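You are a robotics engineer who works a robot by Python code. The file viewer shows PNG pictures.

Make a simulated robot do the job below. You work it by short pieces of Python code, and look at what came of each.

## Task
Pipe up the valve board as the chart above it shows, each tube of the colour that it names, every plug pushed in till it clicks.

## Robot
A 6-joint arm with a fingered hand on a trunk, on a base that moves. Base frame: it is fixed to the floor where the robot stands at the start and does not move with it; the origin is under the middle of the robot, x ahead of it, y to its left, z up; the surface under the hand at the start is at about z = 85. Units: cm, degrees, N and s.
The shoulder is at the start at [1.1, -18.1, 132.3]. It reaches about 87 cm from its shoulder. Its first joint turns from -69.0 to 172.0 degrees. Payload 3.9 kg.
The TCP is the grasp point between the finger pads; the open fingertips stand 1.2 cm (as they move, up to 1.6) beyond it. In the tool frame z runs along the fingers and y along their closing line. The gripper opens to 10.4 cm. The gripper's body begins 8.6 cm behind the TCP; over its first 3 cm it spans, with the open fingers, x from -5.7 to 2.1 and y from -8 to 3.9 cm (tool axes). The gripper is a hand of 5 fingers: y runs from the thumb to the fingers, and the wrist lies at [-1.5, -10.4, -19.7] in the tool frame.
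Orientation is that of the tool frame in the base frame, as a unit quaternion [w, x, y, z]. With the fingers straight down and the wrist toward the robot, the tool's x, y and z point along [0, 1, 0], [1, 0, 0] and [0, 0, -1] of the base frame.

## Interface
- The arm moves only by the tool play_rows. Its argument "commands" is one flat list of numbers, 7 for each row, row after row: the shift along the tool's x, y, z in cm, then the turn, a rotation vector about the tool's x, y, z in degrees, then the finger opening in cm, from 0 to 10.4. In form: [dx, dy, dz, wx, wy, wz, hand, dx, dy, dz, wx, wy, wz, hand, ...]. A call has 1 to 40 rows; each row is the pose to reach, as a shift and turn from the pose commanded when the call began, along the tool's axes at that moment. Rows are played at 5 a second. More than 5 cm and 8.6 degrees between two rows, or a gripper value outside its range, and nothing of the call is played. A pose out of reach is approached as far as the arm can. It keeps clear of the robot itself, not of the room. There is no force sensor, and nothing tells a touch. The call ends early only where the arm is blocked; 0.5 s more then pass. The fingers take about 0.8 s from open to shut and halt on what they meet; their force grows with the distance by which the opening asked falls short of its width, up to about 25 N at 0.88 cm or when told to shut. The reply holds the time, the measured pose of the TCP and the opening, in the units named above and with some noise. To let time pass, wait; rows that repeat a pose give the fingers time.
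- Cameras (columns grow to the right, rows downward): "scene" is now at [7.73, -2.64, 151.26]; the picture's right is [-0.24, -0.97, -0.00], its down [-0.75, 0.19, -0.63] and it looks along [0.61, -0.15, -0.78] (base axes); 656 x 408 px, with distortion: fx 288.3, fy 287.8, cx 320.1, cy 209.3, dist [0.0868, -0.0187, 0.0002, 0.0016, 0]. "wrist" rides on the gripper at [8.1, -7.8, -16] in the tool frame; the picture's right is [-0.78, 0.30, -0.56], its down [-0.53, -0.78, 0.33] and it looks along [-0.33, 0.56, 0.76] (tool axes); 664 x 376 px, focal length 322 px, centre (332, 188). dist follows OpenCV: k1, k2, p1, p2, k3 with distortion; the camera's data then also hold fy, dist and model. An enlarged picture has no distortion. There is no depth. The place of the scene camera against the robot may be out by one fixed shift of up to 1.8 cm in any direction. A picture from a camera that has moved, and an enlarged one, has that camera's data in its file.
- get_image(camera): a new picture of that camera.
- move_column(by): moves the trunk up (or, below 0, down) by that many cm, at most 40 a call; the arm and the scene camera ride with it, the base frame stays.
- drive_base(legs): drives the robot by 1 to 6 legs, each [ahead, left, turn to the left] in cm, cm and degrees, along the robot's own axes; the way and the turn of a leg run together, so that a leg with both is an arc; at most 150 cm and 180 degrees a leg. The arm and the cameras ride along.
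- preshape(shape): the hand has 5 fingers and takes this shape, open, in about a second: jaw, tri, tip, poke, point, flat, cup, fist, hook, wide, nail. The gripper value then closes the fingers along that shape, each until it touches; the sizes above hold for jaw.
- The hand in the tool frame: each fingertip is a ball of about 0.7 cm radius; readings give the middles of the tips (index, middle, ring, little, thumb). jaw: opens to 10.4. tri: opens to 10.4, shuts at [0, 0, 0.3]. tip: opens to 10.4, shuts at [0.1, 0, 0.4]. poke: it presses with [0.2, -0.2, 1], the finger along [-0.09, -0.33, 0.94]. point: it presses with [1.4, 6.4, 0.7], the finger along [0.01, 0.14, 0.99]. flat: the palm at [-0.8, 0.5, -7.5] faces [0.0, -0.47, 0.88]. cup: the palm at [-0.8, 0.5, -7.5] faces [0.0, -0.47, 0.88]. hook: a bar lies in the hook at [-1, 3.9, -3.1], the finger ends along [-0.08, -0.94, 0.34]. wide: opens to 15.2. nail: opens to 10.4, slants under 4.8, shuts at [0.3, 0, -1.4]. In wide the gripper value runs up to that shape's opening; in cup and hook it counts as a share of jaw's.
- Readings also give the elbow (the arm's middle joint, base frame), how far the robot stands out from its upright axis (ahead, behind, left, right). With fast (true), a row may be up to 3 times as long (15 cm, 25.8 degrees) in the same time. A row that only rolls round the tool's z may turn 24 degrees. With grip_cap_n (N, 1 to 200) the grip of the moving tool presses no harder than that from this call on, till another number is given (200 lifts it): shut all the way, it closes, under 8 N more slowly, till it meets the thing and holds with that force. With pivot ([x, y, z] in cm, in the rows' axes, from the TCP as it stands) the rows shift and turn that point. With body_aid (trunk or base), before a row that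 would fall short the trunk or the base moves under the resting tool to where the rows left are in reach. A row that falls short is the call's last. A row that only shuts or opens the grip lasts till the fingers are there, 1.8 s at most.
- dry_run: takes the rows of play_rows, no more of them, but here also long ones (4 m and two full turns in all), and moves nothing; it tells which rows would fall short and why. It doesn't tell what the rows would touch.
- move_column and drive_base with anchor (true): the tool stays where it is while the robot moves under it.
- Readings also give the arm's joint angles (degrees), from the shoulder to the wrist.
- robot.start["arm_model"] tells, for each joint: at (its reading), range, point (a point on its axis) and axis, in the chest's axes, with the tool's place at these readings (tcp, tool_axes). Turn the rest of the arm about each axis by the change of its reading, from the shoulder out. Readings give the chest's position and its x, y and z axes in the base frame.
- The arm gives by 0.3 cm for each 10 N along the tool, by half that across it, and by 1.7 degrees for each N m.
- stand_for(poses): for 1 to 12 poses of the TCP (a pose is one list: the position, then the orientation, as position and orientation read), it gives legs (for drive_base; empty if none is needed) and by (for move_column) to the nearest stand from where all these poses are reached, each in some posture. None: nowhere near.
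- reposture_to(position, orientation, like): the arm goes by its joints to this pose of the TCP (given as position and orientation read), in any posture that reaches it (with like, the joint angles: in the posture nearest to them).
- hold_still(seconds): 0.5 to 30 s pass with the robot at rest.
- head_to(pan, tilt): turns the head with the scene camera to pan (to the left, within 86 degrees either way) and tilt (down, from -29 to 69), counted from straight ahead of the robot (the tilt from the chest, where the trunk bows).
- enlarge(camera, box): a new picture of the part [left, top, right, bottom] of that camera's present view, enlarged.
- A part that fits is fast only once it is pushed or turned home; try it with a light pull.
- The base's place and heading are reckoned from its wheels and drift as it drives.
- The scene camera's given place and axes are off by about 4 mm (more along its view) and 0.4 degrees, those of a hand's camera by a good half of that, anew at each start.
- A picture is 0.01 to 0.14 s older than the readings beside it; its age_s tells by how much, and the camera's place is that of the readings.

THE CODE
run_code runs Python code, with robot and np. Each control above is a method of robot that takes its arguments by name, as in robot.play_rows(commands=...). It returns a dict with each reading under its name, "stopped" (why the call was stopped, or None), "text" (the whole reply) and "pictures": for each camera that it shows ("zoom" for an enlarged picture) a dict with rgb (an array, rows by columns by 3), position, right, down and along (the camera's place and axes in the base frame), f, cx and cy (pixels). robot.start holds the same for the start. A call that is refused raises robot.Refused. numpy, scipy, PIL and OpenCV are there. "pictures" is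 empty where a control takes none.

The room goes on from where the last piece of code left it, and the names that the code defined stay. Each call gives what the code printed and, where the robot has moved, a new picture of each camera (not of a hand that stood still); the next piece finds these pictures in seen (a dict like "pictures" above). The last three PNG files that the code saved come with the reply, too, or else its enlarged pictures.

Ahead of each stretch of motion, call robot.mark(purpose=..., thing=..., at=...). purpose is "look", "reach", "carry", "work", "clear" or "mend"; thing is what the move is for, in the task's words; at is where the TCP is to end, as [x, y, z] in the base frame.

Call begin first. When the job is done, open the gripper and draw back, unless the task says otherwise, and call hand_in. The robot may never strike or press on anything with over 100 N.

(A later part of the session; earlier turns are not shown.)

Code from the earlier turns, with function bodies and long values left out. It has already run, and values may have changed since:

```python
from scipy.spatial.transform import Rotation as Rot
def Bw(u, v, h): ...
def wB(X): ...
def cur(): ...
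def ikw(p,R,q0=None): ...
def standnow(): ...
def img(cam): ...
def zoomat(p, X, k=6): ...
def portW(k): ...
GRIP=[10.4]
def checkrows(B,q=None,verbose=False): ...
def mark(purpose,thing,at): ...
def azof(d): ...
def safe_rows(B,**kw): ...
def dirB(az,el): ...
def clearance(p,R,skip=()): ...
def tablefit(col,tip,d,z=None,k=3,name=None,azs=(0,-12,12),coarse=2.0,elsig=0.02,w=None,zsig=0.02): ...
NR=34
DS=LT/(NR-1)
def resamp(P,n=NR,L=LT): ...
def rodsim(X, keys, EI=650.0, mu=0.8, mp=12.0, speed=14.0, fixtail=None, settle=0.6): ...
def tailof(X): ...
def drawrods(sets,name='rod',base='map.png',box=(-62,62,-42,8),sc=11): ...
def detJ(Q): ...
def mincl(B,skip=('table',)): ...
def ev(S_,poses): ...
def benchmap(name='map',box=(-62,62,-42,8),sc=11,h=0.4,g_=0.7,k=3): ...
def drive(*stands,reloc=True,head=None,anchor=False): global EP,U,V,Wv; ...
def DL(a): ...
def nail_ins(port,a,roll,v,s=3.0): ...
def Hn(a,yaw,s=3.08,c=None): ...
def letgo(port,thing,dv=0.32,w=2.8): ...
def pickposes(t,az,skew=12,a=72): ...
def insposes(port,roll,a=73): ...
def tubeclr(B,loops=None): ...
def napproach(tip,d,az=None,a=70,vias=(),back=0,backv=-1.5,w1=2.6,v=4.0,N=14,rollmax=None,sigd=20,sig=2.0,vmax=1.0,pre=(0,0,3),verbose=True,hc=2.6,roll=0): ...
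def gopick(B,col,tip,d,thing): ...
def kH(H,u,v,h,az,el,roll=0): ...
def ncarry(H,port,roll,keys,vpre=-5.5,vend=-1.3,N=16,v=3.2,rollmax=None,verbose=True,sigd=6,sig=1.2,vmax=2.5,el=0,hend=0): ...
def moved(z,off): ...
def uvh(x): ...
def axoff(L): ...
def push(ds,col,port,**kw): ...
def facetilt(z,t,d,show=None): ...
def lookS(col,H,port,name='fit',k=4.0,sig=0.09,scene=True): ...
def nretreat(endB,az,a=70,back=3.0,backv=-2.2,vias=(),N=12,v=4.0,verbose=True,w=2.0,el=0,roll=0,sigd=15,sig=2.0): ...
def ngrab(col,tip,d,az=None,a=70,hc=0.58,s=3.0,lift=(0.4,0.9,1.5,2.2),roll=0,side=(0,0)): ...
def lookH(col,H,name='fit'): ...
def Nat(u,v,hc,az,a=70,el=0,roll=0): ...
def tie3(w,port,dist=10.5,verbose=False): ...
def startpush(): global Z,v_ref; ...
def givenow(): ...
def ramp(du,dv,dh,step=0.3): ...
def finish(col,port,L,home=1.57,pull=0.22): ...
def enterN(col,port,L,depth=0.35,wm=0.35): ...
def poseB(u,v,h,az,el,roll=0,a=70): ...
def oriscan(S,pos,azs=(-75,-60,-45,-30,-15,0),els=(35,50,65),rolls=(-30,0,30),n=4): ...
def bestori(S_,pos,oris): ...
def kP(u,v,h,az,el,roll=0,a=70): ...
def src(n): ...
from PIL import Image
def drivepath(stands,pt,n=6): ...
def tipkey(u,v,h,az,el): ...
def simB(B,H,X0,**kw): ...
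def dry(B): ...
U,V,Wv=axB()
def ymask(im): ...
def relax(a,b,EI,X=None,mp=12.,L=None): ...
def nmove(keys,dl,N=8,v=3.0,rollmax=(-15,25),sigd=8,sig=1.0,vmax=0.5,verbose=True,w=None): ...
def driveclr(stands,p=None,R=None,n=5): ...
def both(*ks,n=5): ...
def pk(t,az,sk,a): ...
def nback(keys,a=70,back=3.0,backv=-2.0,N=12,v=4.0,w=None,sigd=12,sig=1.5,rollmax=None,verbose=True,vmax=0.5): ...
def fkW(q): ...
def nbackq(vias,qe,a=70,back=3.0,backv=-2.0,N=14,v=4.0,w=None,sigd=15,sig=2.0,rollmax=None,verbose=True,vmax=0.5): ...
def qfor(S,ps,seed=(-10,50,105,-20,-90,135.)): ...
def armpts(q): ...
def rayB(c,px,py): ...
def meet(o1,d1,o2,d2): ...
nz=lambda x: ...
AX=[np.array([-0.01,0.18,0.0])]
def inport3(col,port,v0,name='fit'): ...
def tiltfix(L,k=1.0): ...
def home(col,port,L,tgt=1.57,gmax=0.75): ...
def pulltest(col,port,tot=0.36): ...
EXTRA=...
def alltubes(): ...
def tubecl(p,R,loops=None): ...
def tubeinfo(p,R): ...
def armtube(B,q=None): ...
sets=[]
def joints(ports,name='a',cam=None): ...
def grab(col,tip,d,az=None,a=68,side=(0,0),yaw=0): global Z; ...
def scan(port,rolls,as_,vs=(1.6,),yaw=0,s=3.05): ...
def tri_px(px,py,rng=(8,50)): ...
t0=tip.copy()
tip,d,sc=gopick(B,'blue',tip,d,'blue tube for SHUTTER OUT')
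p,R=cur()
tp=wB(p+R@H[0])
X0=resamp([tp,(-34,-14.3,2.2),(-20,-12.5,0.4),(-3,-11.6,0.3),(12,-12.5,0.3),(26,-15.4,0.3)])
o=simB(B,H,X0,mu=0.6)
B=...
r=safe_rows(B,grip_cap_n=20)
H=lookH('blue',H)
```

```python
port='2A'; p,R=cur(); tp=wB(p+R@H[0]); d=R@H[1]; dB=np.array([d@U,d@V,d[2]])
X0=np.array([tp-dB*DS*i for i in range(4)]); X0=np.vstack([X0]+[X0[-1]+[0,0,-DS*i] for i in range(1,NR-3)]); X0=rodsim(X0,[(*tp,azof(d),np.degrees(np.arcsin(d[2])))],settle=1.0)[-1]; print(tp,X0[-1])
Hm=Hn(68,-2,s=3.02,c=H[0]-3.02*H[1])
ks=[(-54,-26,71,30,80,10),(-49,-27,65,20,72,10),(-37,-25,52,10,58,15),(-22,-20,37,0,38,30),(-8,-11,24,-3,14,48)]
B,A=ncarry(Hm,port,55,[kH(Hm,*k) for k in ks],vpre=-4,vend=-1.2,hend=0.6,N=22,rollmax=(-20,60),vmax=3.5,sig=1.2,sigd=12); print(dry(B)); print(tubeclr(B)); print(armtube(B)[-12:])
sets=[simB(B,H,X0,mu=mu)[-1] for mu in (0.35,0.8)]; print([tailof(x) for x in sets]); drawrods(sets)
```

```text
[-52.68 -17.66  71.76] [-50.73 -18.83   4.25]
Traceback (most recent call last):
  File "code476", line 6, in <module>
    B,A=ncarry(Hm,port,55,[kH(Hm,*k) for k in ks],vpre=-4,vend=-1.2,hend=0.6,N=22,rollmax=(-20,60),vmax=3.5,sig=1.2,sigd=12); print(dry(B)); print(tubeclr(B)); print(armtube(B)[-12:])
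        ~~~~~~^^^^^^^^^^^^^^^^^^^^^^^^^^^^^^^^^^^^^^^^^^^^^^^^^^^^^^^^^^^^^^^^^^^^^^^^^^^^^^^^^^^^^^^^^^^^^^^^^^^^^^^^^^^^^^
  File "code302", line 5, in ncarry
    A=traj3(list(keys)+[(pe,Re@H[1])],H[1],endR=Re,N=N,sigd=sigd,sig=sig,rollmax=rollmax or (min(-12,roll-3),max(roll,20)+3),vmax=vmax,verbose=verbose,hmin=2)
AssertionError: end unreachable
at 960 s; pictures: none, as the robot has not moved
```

```python
S0=np.array([standnow()])
for a_ in (64,68,72):
  for r_ in (50,55):
    M,Q=ev(S0,[(wB(nail_ins('2A',a_,r_,v_)[0]),0,r_,0,a_) for v_ in (-4,-2.5,-1.2,1.6,2.4)]); print(a_,r_,M.ravel().round(0),Q[2,0].round(0),Q[3,0].round(0),detJ(Q[:,0])[0].round(2))
```

```text
64 50 [-52.   0.  17.  36.  38.] [ -5.  72.  77.  70. -59. 142.] [ 13.  62.  65.  60. -68. 131.] [ 0.07 -0.15 -0.32 -0.51 -0.53]
64 55 [-52.  -5.  13.  32.  34.] [ -7.  74.  76.  78. -54. 139.] [ 12.  63.  64.  67. -65. 129.] [ 0.06 -0.1  -0.28 -0.47 -0.49]
68 50 [-50.  11.  24.  37.  37.] [  2.  69.  73.  70. -65. 134.] [ 19.  60.  60.  60. -73. 124.] [-0.   -0.26 -0.39 -0.52 -0.52]
68 55 [-50.   7.  21.  34.  34.] [ -0.  71.  72.  78. -61. 132.] [ 18.  61.  58.  67. -71. 122.] [ 0.   -0.22 -0.36 -0.49 -0.49]
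72 50 [ 2. 21. 30. 36. 33.] [  8.  66.  69.  69. -72. 127.] [ 26.  58.  54.  57. -78. 116.] [-0.17 -0.36 -0.45 -0.51 -0.48]
72 55 [-0. 18. 28. 32. 27.] [  7.  68.  67.  77. -68. 124.] [ 26.  59.  51.  64. -76. 114.] [-0.15 -0.33 -0.43 -0.47 -0.42]
at 960 s; pictures: none, as the robot has not moved
```

```python
Hm=Hn(70,-2,s=3.02,c=H[0]-3.02*H[1])
ks=[(-54,-26,71,30,80,10),(-49,-27,65,20,72,10),(-37,-25,52,10,58,15),(-22,-20,37,0,38,30),(-8,-10,24,-3,12,40)]
B,A=ncarry(Hm,port,54,[kH(Hm,*k) for k in ks],vpre=-1.9,vend=-1.2,hend=0.3,N=24,rollmax=(-20,60),vmax=3.5,sig=1.2,sigd=12); print(dry(B)); print(tubeclr(B)); print(armtube(B)[-12:])
sets=[simB(B,H,X0,mu=mu)[-1] for mu in (0.35,0.8)]; print([tailof(x) for x in sets]); drawrods(sets)
for b in B[-8:]: Rb=Rot.from_quat(b[3:7]).as_matrix(); print(wB(b[:3]+Rb@Hm[0]).round(1),round(np.degrees(np.arcsin(-Rb[2,1]))),clearance(b[:3],Rb,skip=('port2A',)))
```

```text
[-53. -18.  69.] az 29 el 83 roll 8 [ 61.   5.  97.  12. -60. 105.] det -1.05
[-54. -25.  68.] az 6 el 78 roll 14 [ 56.   5. 108.  26. -66. 111.] det -0.93
[-50. -26.  63.] az 22 el 71 roll 21 [ 48.  15. 118.  37. -72. 119.] det -0.74
[-46. -26.  58.] az 36 el 61 roll 30 [ 42.  29. 125.  46. -78. 128.] det -0.52
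[-41. -25.  53.] az 40 el 47 roll 40 [ 38.  43. 128.  55. -86. 138.] det -0.37
[-36. -24.  47.] az 36 el 31 roll 48 [ 34.  54. 128.  63. -93. 146.] det -0.28
[-31. -23.  42.] az 30 el 18 roll 50 [  30.   61.  128.   68. -100.  154.] det -0.22
[-27. -21.  37.] az 23 el 6 roll 49 [  24.   66.  123.   72. -103.  159.] det -0.21
[-22. -19.  32.] az 15 el -2 roll 45 [  18.   70.  117.   72. -103.  160.] det -0.21
[-16. -16.  28.] az 8 el -7 roll 39 [  12.   73.  109.   72. -102.  158.] det -0.22
[-11. -13.  24.] az 4 el -10 roll 37 [  6.  75.  99.  72. -95. 153.] det -0.22
[-7. -9. 20.] az 3 el -8 roll 43 [  1.  76.  87.  75. -82. 144.] det -0.26
[-3. -5. 16.] az 0 el 0 roll 54 [ -2.  73.  73.  81. -63. 133.] det -0.32
32 {'margin': 11.8, 'maxstep': 7.3, 'arm_clear': 30.2, 'q': array([  4.,  69.,  70.,  77., -67., 130.])} (1.0, 'port3B', 5) tubes 1.7
ok
[36.2, 36.2, 36.1, 35.6, 34.6, 34.1, 32.5, 30.6, 29.0, 27.6, 25.5, 23.7, 22.1, 20.8, 19.7, 18.3, 17.0, 15.7, 14.9, 14.4, 14.2, 14.1, 14.3, 12.0, 9.5, 7.0, 4.9, 3.4, 3.1, 2.9, 2.0, 1.7]
[30.6, 29.7, 28.8, 27.7, 26.9, 25.8, 21.9, 17.9, 14.5, 12.1, 10.7, 10.3]
[array([-50.1, -25.4,   0.3,  90.4]), array([-51.2, -24. ,   0.3,  81.8])]
[-11.1 -10.3  24.9] 37 [(8.7, 'knob', 'cam'), (10.1, 'chart', 'cam')]
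[-8.9 -8.8 23. ] 38 [(5.7, 'knob', 'cam'), (8.1, 'supply', 'cam')]
[-7.  -7.  21.2] 41 [(3.4, 'knob', 'cam'), (5.5, 'supply', 'cam')]
[-5.4 -5.1 19.5] 45 [(1.9, 'knob', 'cam'), (3.2, 'supply', 'cam')]
[-4.1 -3.6 18.2] 49 [(1.8, 'supply', 'cam'), (2.4, 'knob', 'cam')]
[-3.  -2.6 17.2] 52 [(2.2, 'supply', 'cam'), (2.3, 'port1A', 0)]
[-2.4 -1.7 16.7] 54 [(1.4, 'port3B', 5), (1.6, 'port2B', 5)]
[-2.3 -1.2 16.4] 54 [(1.0, 'port3B', 5), (1.3, 'port2B', 5)]
at 964 s; pictures: scene, wrist, rod.png
```

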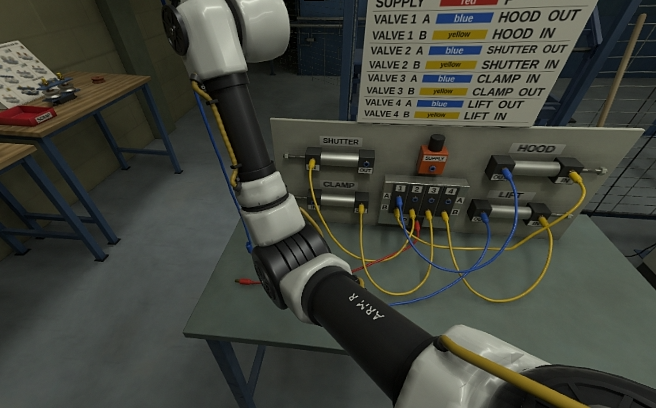

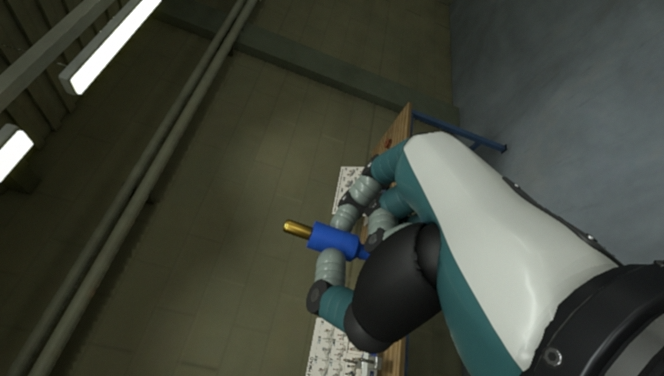

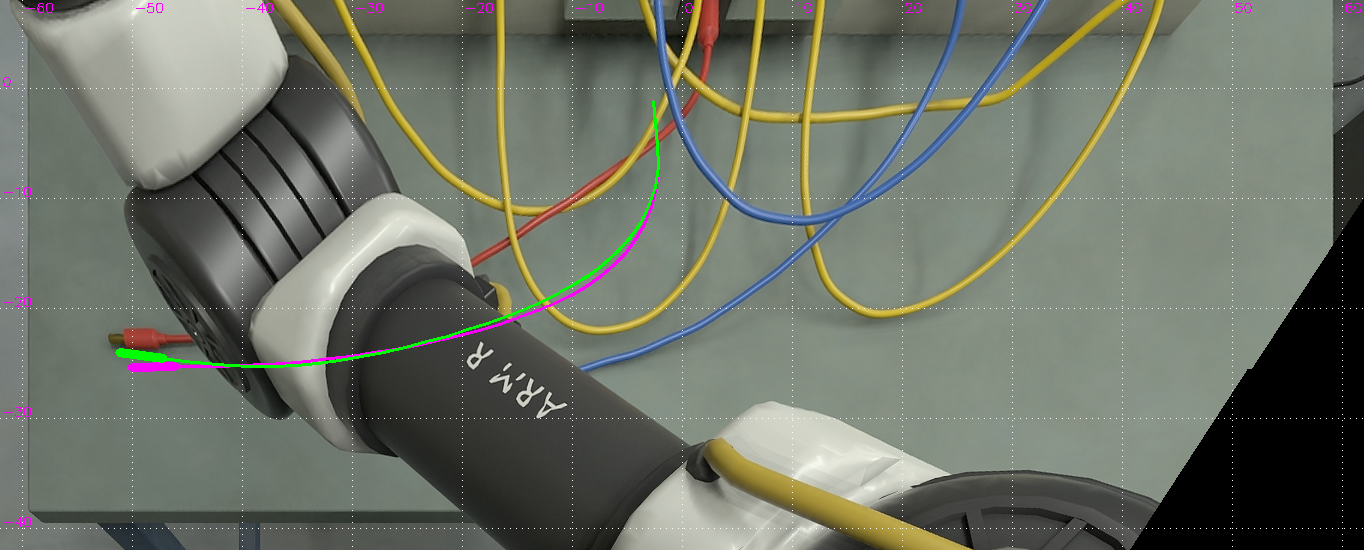

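```python
Ss=np.array([standnow()]+[(u,v,h,134.8) for u in range(-30,-5,3) for v in (-85,-82,-79,-76) for h in range(24,53,4)])
E={}
E['tail']=ev(Ss,pickposes((-49,-30),100,6,a=66))[0].min(0)
E['high']=np.max([ev(Ss,[poseB(-51,-31,66,a_,e_,r_,65)])[0][0] for a_ in (0,40) for e_ in (70,) for r_ in (-10,20)],0)
E['mid']=np.max([ev(Ss,[poseB(-27,-20,38,a_,e_,r_,65)])[0][0] for a_ in (0,20) for e_ in (35,) for r_ in (0,20,40)],0)
E['SO']=np.max([ev(Ss,insposes('SHUT_OUT',r_,a=72))[0].min(0) for r_ in (0,55,68)],0)
E['2Apre']=ev(Ss,[(wB(nail_ins('2A',69,54,-4)[0]),0,54,0,69)])[0][0]; E['2A']=ev(Ss,[(wB(nail_ins('2A',a_,r_,v_)[0]),0,r_,0,a_) for a_,r_,v_ in ((70,54,0.4),(64,51,2.4))])[0].min(0)
ks_=list(E); print(ks_,[int(E[k][0]) for k in ks_]); m=np.min([E[k] for k in ks_],0)
for i in np.argsort(-m)[:8]: print('   ',Ss[i,:3],[int(E[k][i]) for k in ks_])
```

```text
['tail', 'high', 'mid', 'SO', '2Apre', '2A'] [-1, -51, 12, 26, -50, 32]
    [-12. -85.  52.] [6, 3, 20, 28, 13, 32]
    [ -9. -85.  52.] [11, 3, 20, 27, 27, 37]
    [-18. -85.  48.] [4, 3, 15, 24, 21, 18]
    [ -6. -85.  52.] [16, 2, 22, 22, 27, 36]
    [-21. -85.  48.] [6, 5, 18, 22, 14, 2]
    [-27. -82.  44.] [5, 0, 15, 28, 1, 17]
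    [-15. -85.  52.] [6, 4, 17, 28, 0, 26]
    [ -9. -82.  52.] [7, 0, 17, 20, -7, 31]
at 964 s; pictures: none, as the robot has not moved
```

```python
Ss=np.array([(u,v,h,134.8) for u in range(-12,1,2) for v in (-89,-87,-85,-83) for h in range(50,63,2)])
hp=np.array([drivepath([tuple(S_[:3])],X0[-1],1)[-1][3:] for S_ in Ss]); k=(hp[:,0]<-48)&(hp[:,0]>-54)&(hp[:,1]<-28.5)&(hp[:,1]>-32); Ss=Ss[k]; hp=hp[k]
E={}
E['tail']=ev(Ss,pickposes((-49,-30),100,6,a=66))[0].min(0)
E['mid']=np.max([ev(Ss,[poseB(-27,-20,38,a_,e_,r_,65)])[0][0] for a_ in (0,20) for e_ in (35,) for r_ in (0,20,40)],0)
E['SO']=np.max([ev(Ss,insposes('SHUT_OUT',r_,a=72))[0].min(0) for r_ in (55,68)],0)
E['2Apre']=ev(Ss,[(wB(nail_ins('2A',69,54,-4)[0]),0,54,0,69)])[0][0]; E['2A']=ev(Ss,[(wB(nail_ins('2A',a_,r_,v_)[0]),0,r_,0,a_) for a_,r_,v_ in ((70,54,0.4),(64,51,2.4))])[0].min(0)
ks_=list(E); print(ks_); m=np.min([E[k] for k in ks_],0)
for i in np.argsort(-m)[:8]: print('   ',Ss[i,:3],hp[i],[int(E[k][i]) for k in ks_])
```

```text
['tail', 'mid', 'SO', '2Apre', '2A']
    [-10. -85.  54.] [-49.2 -28.8] [8, 20, 26, 4, 32]
    [ -8. -85.  56.] [-49.1 -30.2] [10, 19, 23, -6, 30]
    [-12. -85.  54.] [-51.2 -28.8] [5, 21, 26, -10, 27]
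    [-12. -87.  54.] [-51.2 -30.8] [7, 24, -50, 16, 9]
    [ -6. -85.  58.] [-49.  -31.7] [12, 19, 22, -50, 28]
    [-10. -87.  54.] [-49.2 -30.8] [10, 22, -50, 23, 13]
    [-10. -85.  56.] [-51.1 -30.2] [6, 20, 23, -50, 25]
    [-12. -87.  52.] [-49.2 -29.5] [9, 23, -50, 28, -5]
at 964 s; pictures: none, as the robot has not moved
```

```python
S1=(-9.3,-85.6,53.6); print(drivepath([S1],X0[-1],3)); mark('carry','blue tube plug to VALVE 2 A',Bw(-51,-28,69)); drive(S1,head=(-44,38)); H=lookH('blue',H)
p,R=cur(); tp=wB(p+R@H[0]); d=R@H[1]; dB=np.array([d@U,d@V,d[2]])
X0=np.array([tp-dB*DS*i for i in range(4)]); X0=np.vstack([X0]+[X0[-1]+[0,0,-DS*i] for i in range(1,NR-3)]); X0=rodsim(X0,[(*tp,azof(d),np.degrees(np.arcsin(d[2])))],settle=1.0)[-1]; print(tp,X0[-1])
Hm=Hn(69,-2,s=3.02,c=H[0]-3.02*H[1])
ks=[(-47,-29,65,30,76,10),(-37,-25,52,15,60,15),(-22,-19,37,0,36,30),(-7,-10,23,-3,10,48)]
B,A=ncarry(Hm,port,54,[kH(Hm,*k) for k in ks],vpre=-2.6,vend=-1.2,hend=0.3,N=22,rollmax=(-20,60),vmax=3.5,sig=1.2,sigd=10); print(dry(B)); print(tubeclr(B)[-12:]); print(armtube(B)[-12:])
sets=[simB(B,H,X0,mu=mu)[-1] for mu in (0.35,0.8)]; print([tailof(x) for x in sets]); drawrods(sets)
for b in B[-8:]: Rb=Rot.from_quat(b[3:7]).as_matrix(); print(wB(b[:3]+Rb@Hm[0]).round(1),round(np.degrees(np.arcsin(-Rb[2,1]))),clearance(b[:3],Rb,skip=('port2A',)))
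```

```text
[[-17.3 -82.5  47.7 -50.  -22.3]
 [-13.3 -84.1  50.6 -49.1 -25.8]
 [ -9.3 -85.6  53.6 -48.1 -29.1]]
shift [ 0.09 -0.04] -0.19 n 6 res 0.02
stand [ -9.56 -85.89  53.47 134.98]
t 967.5 s 3.06 a 63.4 yaw -1.1 pts 56 face -2.6 44 gap 2.44
[-50.26 -28.38  71.8 ] [-48.2  -29.37   4.29]
[-51. -29.  69.] az 44 el 82 roll 8 [ 61.   4.  97.  11. -60. 105.] det -1.05
[-48. -28.  63.] az 29 el 76 roll 15 [ 52.   6. 107.   9. -65. 112.] det -0.91
[-44. -27.  57.] az 22 el 69 roll 21 [ 43.  10. 114.   5. -69. 120.] det -0.76
[-40. -26.  52.] az 17 el 62 roll 28 [ 35.  15. 120.   3. -75. 129.] det -0.63
[-35. -25.  47.] az 13 el 54 roll 34 [ 28.  21. 123.   0. -81. 139.] det -0.53
[-30. -23.  42.] az 8 el 46 roll 38 [ 22.  27. 125.   0. -89. 148.] det -0.45
[-25. -21.  37.] az 6 el 38 roll 39 [ 17.  34. 125.   3. -96. 155.] det -0.4
[-21. -19.  32.] az 5 el 30 roll 36 [  13.   42.  121.    9. -102.  159.] det -0.36
[-16. -17.  28.] az 6 el 21 roll 31 [  10.   51.  114.   20. -103.  160.] det -0.35
[-11. -13.  24.] az 6 el 10 roll 29 [  8.  59. 104.  34. -99. 159.] det -0.37
[ -7. -10.  19.] az 4 el 2 roll 37 [  7.  65.  88.  51. -86. 152.] det -0.41
[-3. -5. 16.] az 0 el 0 roll 54 [  6.  67.  70.  70. -67. 141.] det -0.43
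29 {'margin': 11.7, 'maxstep': 7.7, 'arm_clear': 26.3, 'q': array([ 15.,  63.,  63.,  64., -71., 135.])} (0.9, 'port3B', 5) tubes 1.6
ok
[15.1, 14.9, 12.6, 10.1, 7.7, 5.5, 3.8, 3.2, 2.9, 2.6, 1.9, 1.6]
[30.1, 28.7, 27.4, 26.2, 25.3, 24.6, 20.9, 17.0, 14.0, 11.8, 10.7, 10.4]
[array([-47.8, -30.3,   0.3,  91.8]), array([-48.1, -29.5,   0.3,  82. ])]
[-9.2 -9.9 24. ] 30 [(9.3, 'port1A', 5), (12.1, 'port1B', 5)]
[-7.2 -8.1 21.9] 34 [(7.2, 'port1A', 5), (8.9, 'knob', 'cam')]
[-5.6 -6.2 20. ] 39 [(5.2, 'port1A', 4), (5.8, 'knob', 'cam')]
[-4.4 -4.8 18.6] 45 [(4.0, 'knob', 'cam'), (4.0, 'port1A', 0)]
[-3.4 -3.7 17.5] 49 [(2.9, 'port1A', 0), (3.2, 'supply', 'cam')]
[-2.6 -2.8 16.9] 53 [(2.3, 'port2B', 5), (2.3, 'port3B', 5)]
[-2.3 -1.8 16.5] 54 [(1.3, 'port3B', 5), (1.6, 'port2B', 5)]
[-2.3 -1.2 16.4] 54 [(0.9, 'port3B', 5), (1.3, 'port2B', 5)]
at 972 s; pictures: scene, wrist, fit.png, rod.png
```

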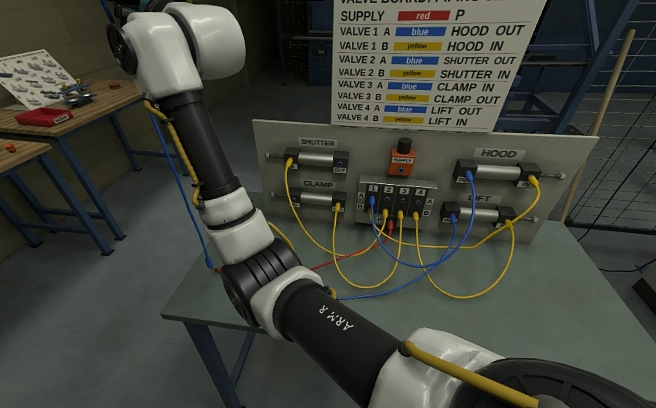

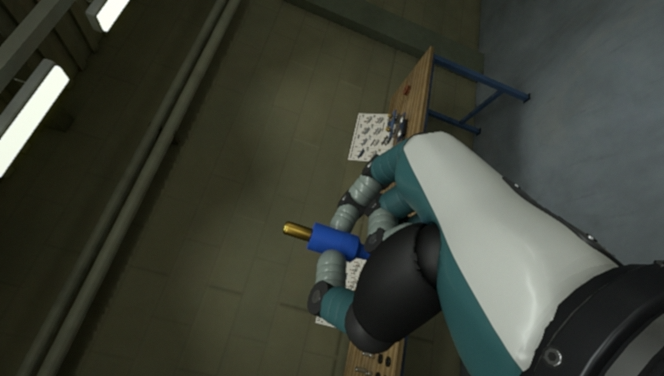

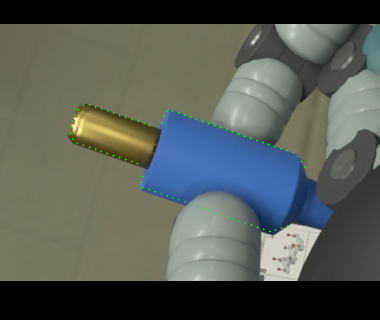

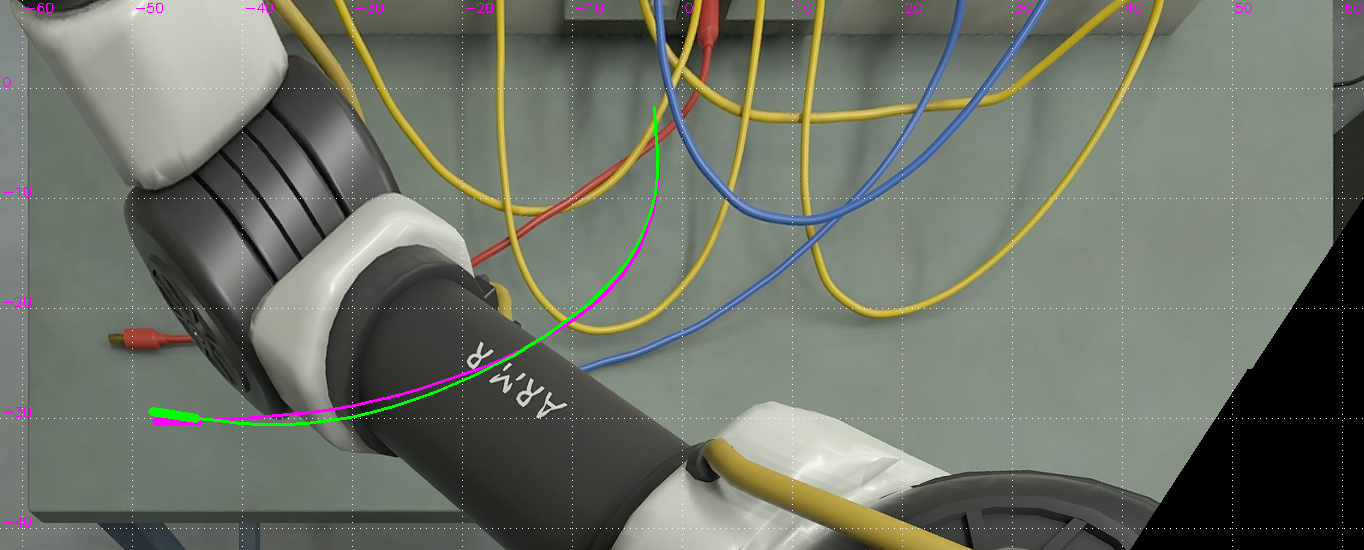

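```python
ks=[(-49.5,-26,67,35,78,10),(-39,-23,54,15,61,15),(-23,-18,38,0,37,30),(-7,-10,23,-3,10,48)]
B,A=ncarry(Hm,port,54,[kH(Hm,*k) for k in ks],vpre=-2.6,vend=-1.2,hend=0.3,N=22,rollmax=(-20,60),vmax=3.5,sig=1.1,sigd=10,verbose=False)
sets=[simB(B,H,X0,mu=mu)[-1] for mu in (0.35,0.8)]; print([tailof(x) for x in sets]); assert dry(B)=='ok' and all(-31<x[-1,1]<-26 and -53<x[-1,0]<-44 for x in sets) and min(tubeclr(B))>1.2
mark('carry','blue tube plug to VALVE 2 A',B[-1,:3]); r=safe_rows(B,grip_cap_n=20); print(r.get('stopped')); L=lookS('blue',Hm,port); benchmap()
```

```text
29 {'margin': 11.8, 'maxstep': 7.6, 'arm_clear': 26.6, 'q': array([ 15.,  63.,  63.,  64., -71., 135.])} (0.9, 'port3B', 5) tubes 1.6
[array([-48.1, -29.3,   0.3,  89.8]), array([-48.1, -29.2,   0.3,  90.1])]
29 rows; err uvh [ 0.19  0.32 -0.13] ang 0.34 w 0.85 tcp [-3.22 -3.72 15.45]
None
t 982.0 s 3.13 a 72.6 yaw -3.3 pts [62, 24] REL [ 0.37 -0.76  0.23] az -2.1 el 3.1 gap 2.37 
   mono [ 0.38 -0.76  0.26] face 6.2 73 (sil 12.6 ) axoff [-0.01  0.12  0.05] off [ 0.31  0.17 -0.07] [('2A', 0.96, 0.2), ('3A', 0.92, 0.3), ('4A', 0.77, 0.1)]
at 982 s; pictures: scene, wrist, fit.png, map.png
```

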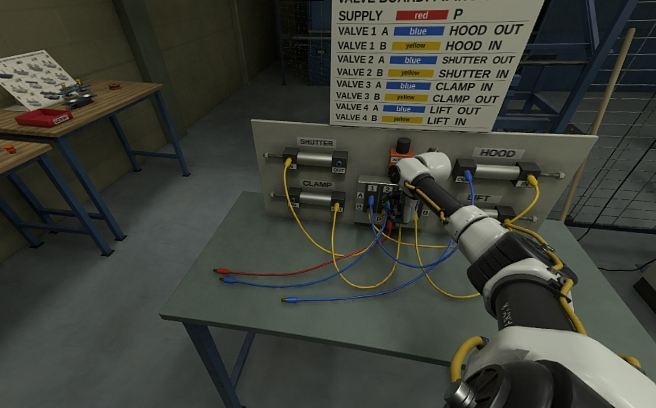

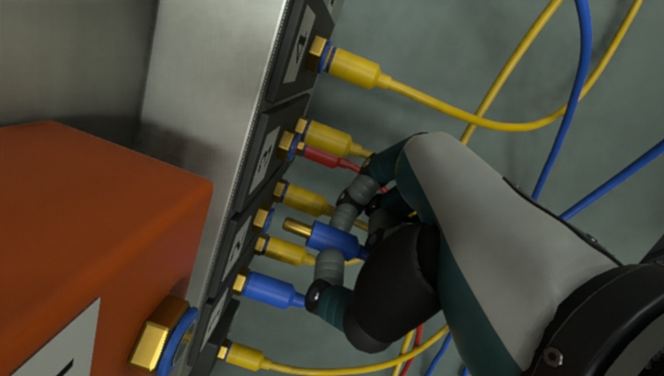

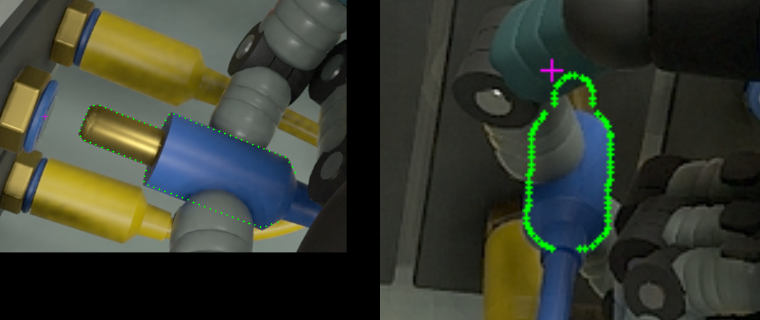

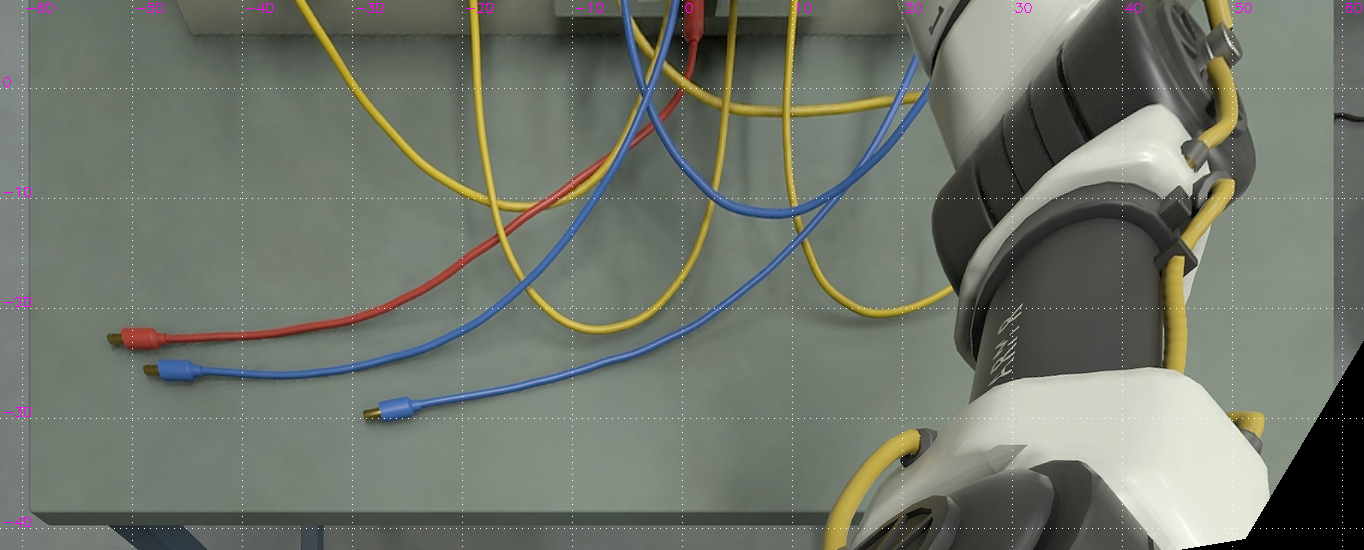

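```python
p,R=cur(); print('hand pitch',round(np.degrees(np.arccos(R[:,2]@V)),1),'roll',round(np.degrees(np.arcsin(-R[2,1])),1))
for v_ in (0.38,1.0,1.6):
    pn=p+L['off']+(portW(port)+v_*V-L['tip']); print(v_,clearance(pn,R,skip=('port2A',)))
```

```text
hand pitch 69.1 roll 53.8
0.38 [(0.5, 'port3B', 6), (0.9, 'supply', 'cam')]
1.0 [(0.5, 'port3B', 6), (0.9, 'supply', 'cam')]
1.6 [(0.5, 'port3B', 6), (0.9, 'supply', 'cam')]
at 982 s; pictures: none, as the robot has not moved
```

```python
AX[0]=np.array([-0.01,0.13,0.05]); mark('work','blue tube plug into VALVE 2 A',cur()[0]+2.4*V); L,ok=enterN('blue',port,L,depth=0.38); print(ok,givenow())
```

```text
t 983.4 depth (0.26, 0.89) off [0.09 0.15 0.1 ] 3 cmd 1.14 moved 1.13 pinch [-0.18 -2.77  0.01] [ 2.37 -0.18 -1.5  -1.5   0.34  0.33]
   depth 0.25 az -3.3 el 3.0 a 73.5 pts 47 face 7.2 73 fit 7.1 axis at pinch [-0.15 -2.77 -0.13]
True 0.008586365476531466
at 984 s; pictures: scene, wrist, a.png, fit.png
```

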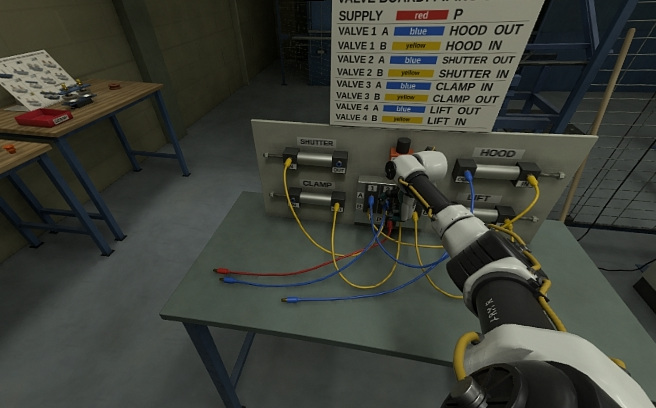

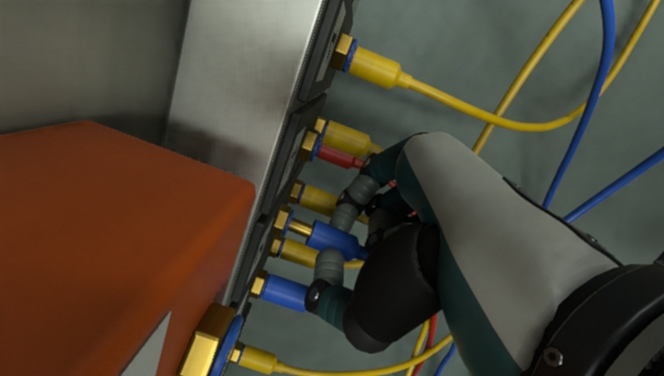

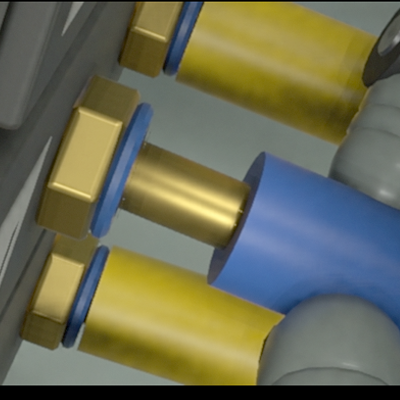

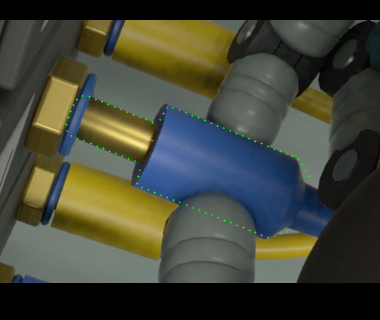

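```python
L,ok=home('blue',port,L); print(ok)
```

```text
t 984.4 depth (0.93, 0.95) off [0.12 0.14 0.01] 3 cmd 1.98 moved 1.92 pinch [-0.12 -2.09 -0.02] [ 2.24 -0.15 -1.31 -1.62  0.27  0.17]
   depth 0.99 az -0.2 el 1.5 a 70.2 pts 39 face 4.4 73 fit 4.6 axis at pinch [-0.08 -2.09 -0.16]
   give 0.06 s 3.08
t 985.7 depth (1.72, 0.71) off [ 0.08  0.19 -0.  ] 2 cmd 3.2 moved 2.67 pinch [-0.08 -1.34 -0.15] [ 2.43 -0.1  -1.23 -1.64  0.22  0.11]
   depth 1.69 az 1.0 el 2.2 a 69.5 pts 29 face 4.5 73 fit 4.8 axis at pinch [-0.05 -1.33 -0.25]
   give 0.53 s 3.02
True
at 986 s; pictures: scene, wrist, a.png, fit.png
```

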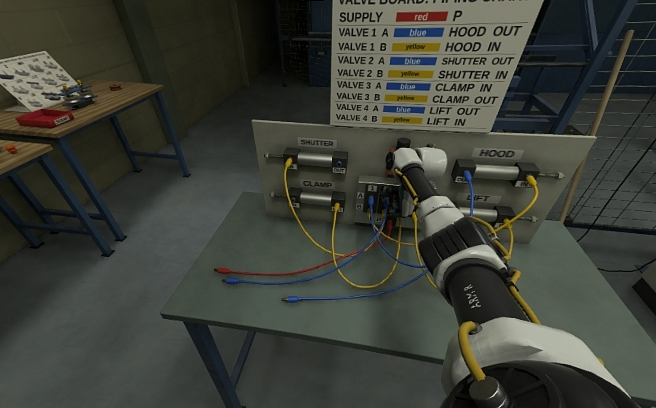

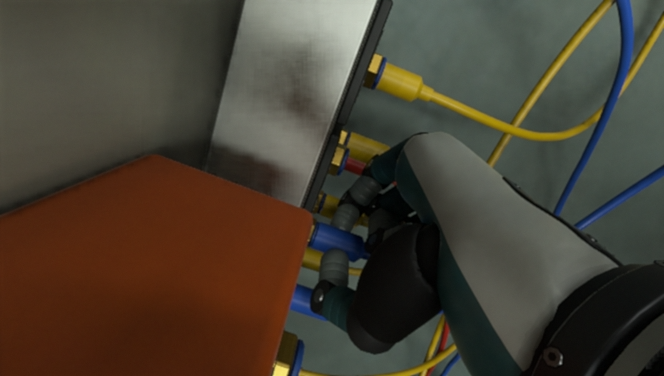

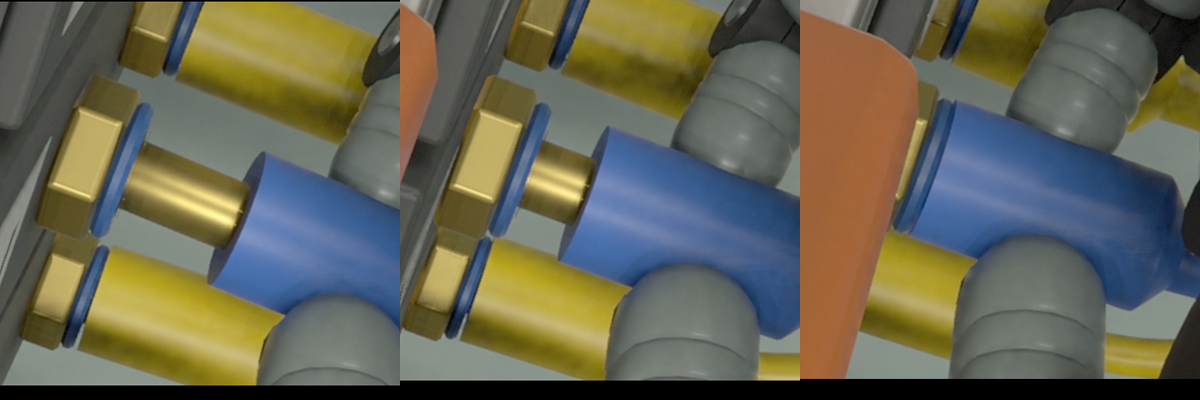

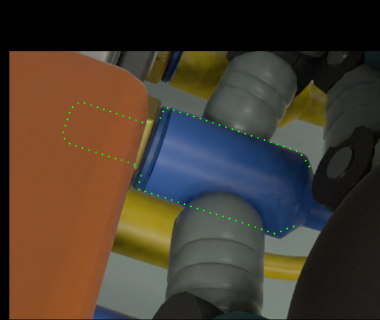

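```python
pulltest('blue',port,0.36); joints(['2A','3B','4B'])
s=img('scene'); tip,d,sc=tablefit('blue',Bw(-48.6,-25.6,0.75),dirB(90,0),k=6,w=s); az=azof(d); t=wB(tip)
tr,dr,sc=tablefit('red',Bw(-52.3,-22.7,0.75),dirB(90,0),k=6,w=s); z=zoomat(s,tip-3*d,6); Image.fromarray(z['rgb']).save('b.png')
S0=np.array([standnow()])
for sk in (-8,0,8): M,Q=ev(S0,pickposes(t,az,sk,a=66)); print(sk,M.ravel().round(0),Q[:,0].round(0).tolist())
for r_ in (0,45,55,68): M,Q=ev(S0,insposes('SHUT_OUT',r_,a=72)); print(r_,M.ravel().round(0),Q[:,0].round(0).tolist())
```

```text
t 987.3 depth (1.74, 0.87) off [ 0.11  0.03 -0.07] 2 cmd 2.31 moved 2.58 pinch [-0.03 -1.31  0.14] [ 2.35 -0.08 -1.28 -1.59  0.44  0.51]
pull give -0.27
camera at [ 6.4  0.7 32.4]
plug [-47.87 -26.48   0.75] az 97.0 el 0.1 score 0.99
plug [-51.92 -23.03   0.75] az 90.9 el 0.1 score 1.0
-8 [15. 13.] [[32.0, 4.0, 49.0, -5.0, -38.0, 49.0], [30.0, 4.0, 61.0, -4.0, -48.0, 47.0]]
0 [15. 13.] [[32.0, 2.0, 48.0, -16.0, -39.0, 63.0], [30.0, 2.0, 59.0, -13.0, -48.0, 60.0]]
8 [15. 13.] [[32.0, 0.0, 45.0, -27.0, -40.0, 77.0], [30.0, 0.0, 57.0, -23.0, -50.0, 71.0]]
0 [-51. -55.] [[75.0, 23.0, 12.0, -34.0, -92.0, 126.0], [66.0, 25.0, 27.0, -30.0, -93.0, 119.0]]
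45 [ 16. -51.] [[51.0, 41.0, 59.0, 25.0, -99.0, 133.0], [82.0, 36.0, 8.0, 7.0, -75.0, 119.0]]
55 [ 21. -15.] [[44.0, 46.0, 65.0, 40.0, -94.0, 138.0], [77.0, 40.0, 16.0, 21.0, -77.0, 118.0]]
68 [29. 21.] [[35.0, 54.0, 69.0, 59.0, -82.0, 143.0], [62.0, 45.0, 34.0, 43.0, -80.0, 122.0]]
at 987 s; pictures: scene, wrist, a.png, b.png
```

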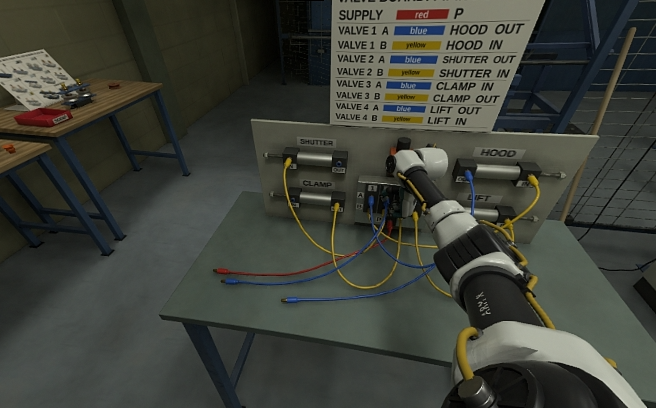

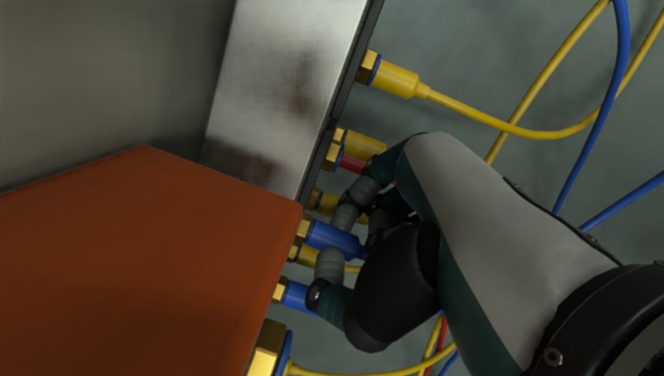

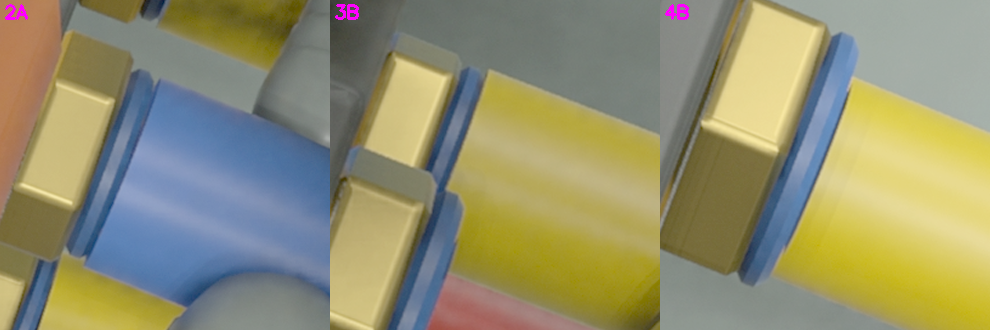

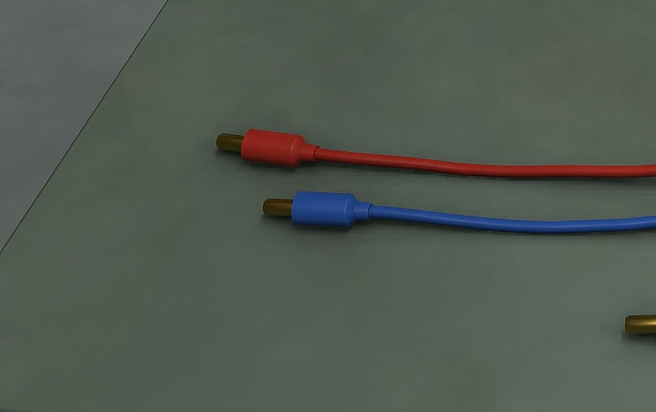

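```python
letgo('2A','blue tube plug in VALVE 2 A',dv=0.2,w=2.1)
X2=resamp([(-2.3,1.6,16.4),(-2.3,-4,16.3),(-3.5,-10,14),(-8,-16.5,9.5),(-15,-21,4.5),(-24,-24,1),(-35,-25.7,0.3),t]); EXTRA['T2']=X2
B=napproach(tip,d,az=az-2,a=66,vias=[kP(-3,-10,23,3,8,40,66),kP(-18,-19,26,25,20,25,66),kP(-37,-25,14,70,10,8,66)],back=2.5,backv=-1.8,w1=GRIP[0],hc=2.8,pre=(0,0,2.0),N=20,vmax=2.5); B[6:,7]=2.5; print(dry(B)); print(tubeclr(B)); print(armtube(B))
for b in B[:6]: Rb=Rot.from_quat(b[3:7]).as_matrix(); print(wB(b[:3]).round(1),round(np.degrees(np.arcsin(-Rb[2,1]))),clearance(b[:3],Rb,skip=('port2A',)))
```

```text
[-2. -4. 17.] az 1 el -3 roll 54 [ 12.  67.  65.  68. -70. 136.] det -0.43
[-4. -7. 20.] az 10 el -3 roll 38 [ 10.  68.  80.  56. -84. 139.] det -0.4
[ -8. -11.  22.] az 18 el -1 roll 28 [ 10.  64.  94.  45. -93. 140.] det -0.38
[-13. -14.  24.] az 25 el 4 roll 25 [ 10.  58. 104.  35. -97. 138.] det -0.4
[-18. -17.  24.] az 33 el 10 roll 25 [ 12.  49. 109.  25. -97. 132.] det -0.46
[-23. -20.  22.] az 40 el 13 roll 25 [ 13.  38. 109.  17. -94. 124.] det -0.61
[-28. -22.  19.] az 48 el 14 roll 24 [ 15.  28. 105.  10. -88. 112.] det -0.82
[-33. -23.  16.] az 58 el 15 roll 21 [ 18.  18.  98.   3. -81. 100.] det -1.04
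[-38. -24.  12.] az 69 el 13 roll 15 [ 22.  10.  88.  -4. -72.  87.] det -1.23
[-42. -25.   8.] az 81 el 8 roll 8 [ 25.   5.  74. -10. -61.  75.] det -1.27
[-45. -26.   3.] az 95 el 0 roll 0 [ 30.   1.  58. -17. -48.  63.] det -1.07
22 {'margin': 17.2, 'maxstep': 13.5, 'arm_clear': 18.8, 'q': array([ 31.,   1.,  54., -18., -44.,  65.])} (2.8, 'knob', 'cam') tubes 2.8
ok
[0.9, 1.6, 1.8, 3.2, 4.4, 6.4, 8.1, 10.1, 11.6, 9.6, 6.7, 3.9, 2.8, 2.9, 5.6, 7.7, 9.8, 11.4, 12.9, 14.1, 14.7, 14.6]
[9.8, 10.3, 13.4, 17.2, 21.3, 25.0, 26.1, 26.2, 26.5, 26.2, 24.9, 23.1, 21.1, 19.3, 17.8, 16.7, 16.0, 15.9, 16.1, 16.4, 16.3, 16.2]
[-3.  -2.1 16.1] 54 [(1.0, 'port3B', 5), (1.5, 'supply', 'cam')]
[-1.9 -3.9 17.1] 54 [(1.9, 'port3B', 5), (2.9, 'port4B', 6)]
[-2.5 -5.2 18.3] 48 [(3.0, 'knob', 'cam'), (3.5, 'supply', 'cam')]
[-3.4 -6.6 19.7] 41 [(2.8, 'knob', 'cam'), (5.1, 'supply', 'cam')]
[-4.8 -8.4 21.1] 35 [(5.0, 'knob', 'cam'), (6.1, 'port1A', 4)]
[ -7.3 -10.6  22.3] 29 [(7.4, 'port1A', 5), (9.2, 'knob', 'cam')]
at 989 s; pictures: scene, wrist
```

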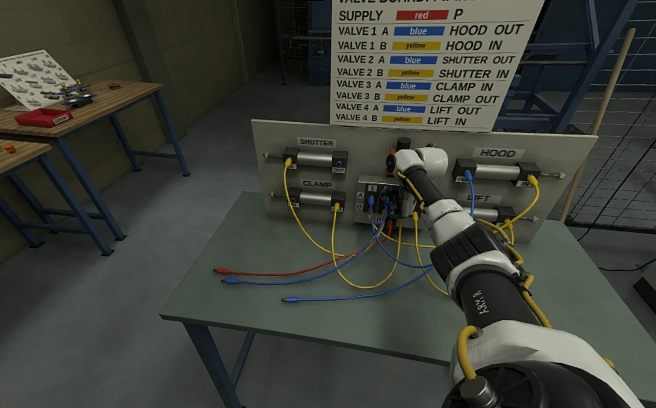

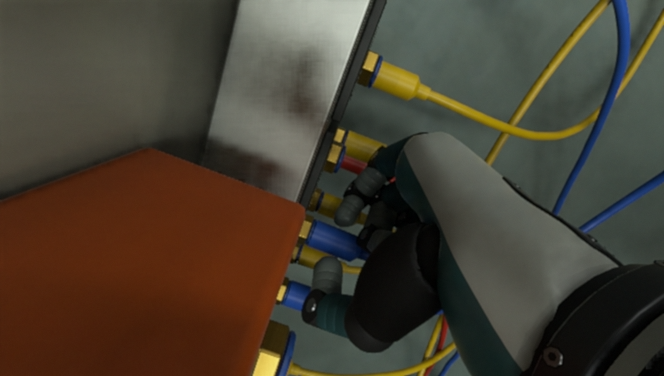

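```python
B=napproach(tip,d,az=az-2,a=66,vias=[kP(-2,-10,23.5,3,8,42,66),kP(-18,-22,27,25,22,25,66),kP(-37,-28,15,70,10,8,66)],back=2.7,backv=-1.8,w1=GRIP[0],hc=2.8,pre=(0,0,2.0),N=20,vmax=2.5,verbose=False); B[6:,7]=2.5; tc=tubeclr(B); print(tc); assert dry(B)=='ok' and min(tc[6:])>4 and mincl(B[2:])[0]>2
t0=tip.copy(); tip,d,sc=gopick(B,'blue',tip,d,'blue tube, free plug for SHUTTER OUT')
```

```text
23 {'margin': 12.1, 'maxstep': 13.7, 'arm_clear': 18.8, 'q': array([ 31.,   1.,  54., -18., -44.,  65.])} (2.9, 'knob', 'cam') tubes 3.5
[0.9, 1.8, 2.2, 3.5, 5.0, 6.5, 8.5, 10.4, 12.6, 12.8, 11.1, 8.7, 6.6, 6.0, 5.9, 7.8, 9.7, 11.1, 12.2, 13.2, 14.2, 14.7, 14.6]
Traceback (most recent call last):
  File "code488", line 2, in <module>
    B=napproach(tip,d,az=az-2,a=66,vias=[kP(-2,-10,23.5,3,8,42,66),kP(-18,-22,27,25,22,25,66),kP(-37,-28,15,70,10,8,66)],back=2.7,backv=-1.8,w1=GRIP[0],hc=2.8,pre=(0,0,2.0),N=20,vmax=2.5,verbose=False); B[6:,7]=2.5; tc=tubeclr(B); print(tc); assert dry(B)=='ok' and min(tc[6:])>4 and mincl(B[2:])[0]>2
                                                                                                                                                                                                                                                         ^^^^^^^^^^^^^^^^^^^^^^^^^^^^^^^^^^^^^^^^^^^^^^^^^^^^
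AssertionError
at 989 s; pictures: scene, wrist
```

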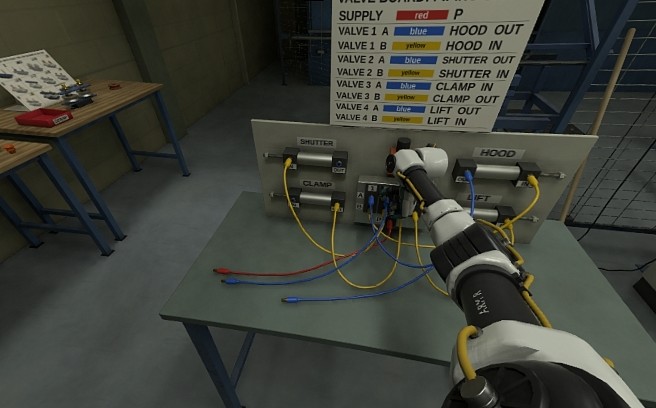

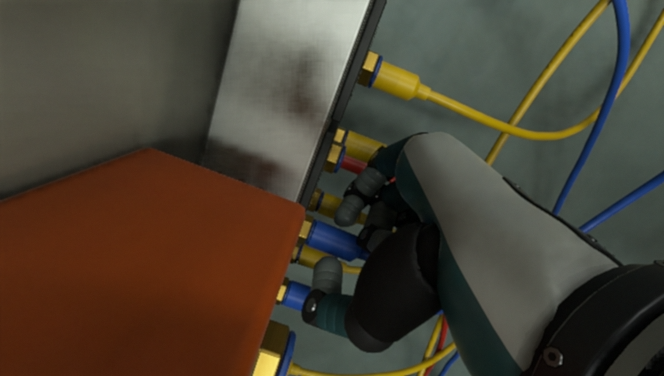

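```python
print(dry(B)); print(mincl(B[2:])); checkrows(B[12:],q=ikw(B[11,:3],Rot.from_quat(B[11,3:7]).as_matrix(),np.array([12,40,115,20,-97,130.]))[0],verbose=True)
```

```text
ok
(1.5, 'port2A', 4)
[-26.8 -24.3  20.8] [ 13  26 113   6 -94 115] 0.0 elbow [  2. -53.  22.]
[-29.9 -25.4  18.7] [ 14  20 109   3 -89 107] 0.0 elbow [ -1. -55.  20.]
[-33.1 -26.3  16.6] [ 16  15 104  -1 -84 100] 0.0 elbow [ -4. -57.  20.]
[-36.3 -26.9  14.4] [ 18  10  97  -4 -79  92] 0.0 elbow [ -6. -58.  20.]
[-39.  -27.1  11.8] [ 21   6  89  -7 -72  84] 0.0 elbow [ -9. -59.  20.]
[-41.1 -26.8   9.2] [ 23   4  81 -10 -66  78] 0.0 elbow [-10. -59.  21.]
[-42.9 -26.4   6.8] [ 26   3  72 -13 -59  72] 0.0 elbow [-12. -59.  21.]
[-44.1 -26.2   5. ] [ 28   2  65 -15 -54  67] 0.0 elbow [-13. -59.  22.]
[-45.  -26.1   3.7] [ 30   1  60 -17 -50  64] 0.0 elbow [-14. -59.  23.]
[-45.3 -26.1   2.2] [ 30   1  55 -18 -46  64] 0.0 elbow [-14. -59.  23.]
[-45.3 -26.1   1.4] [ 31   1  54 -18 -44  65] 0.02 elbow [-15. -58.  23.]
at 989 s; pictures: scene, wrist
```

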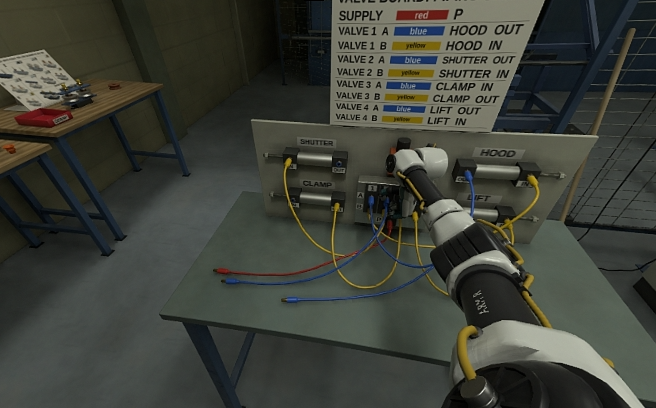

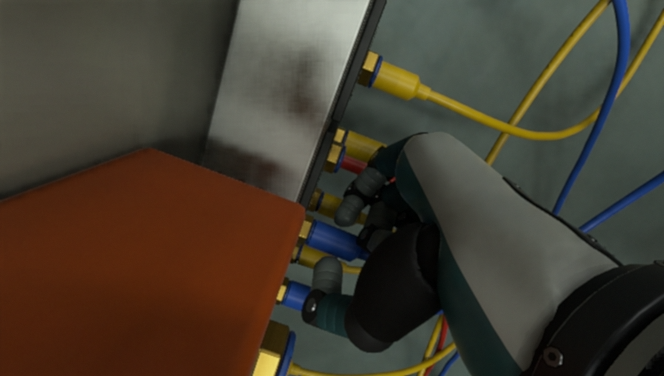

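```python
t0=tip.copy(); tip,d,sc=gopick(B,'blue',tip,d,'blue tube, free plug for SHUTTER OUT')
```

```text
23 rows; err uvh [ 0.16 -0.2  -0.01] ang 0.3 w 2.41 tcp [-45.11 -26.29   1.38]
plug [-48.01 -26.6    0.76] az 97.1 el 0.1 score 0.8
at 995 s; pictures: scene, wrist, fit.png
```

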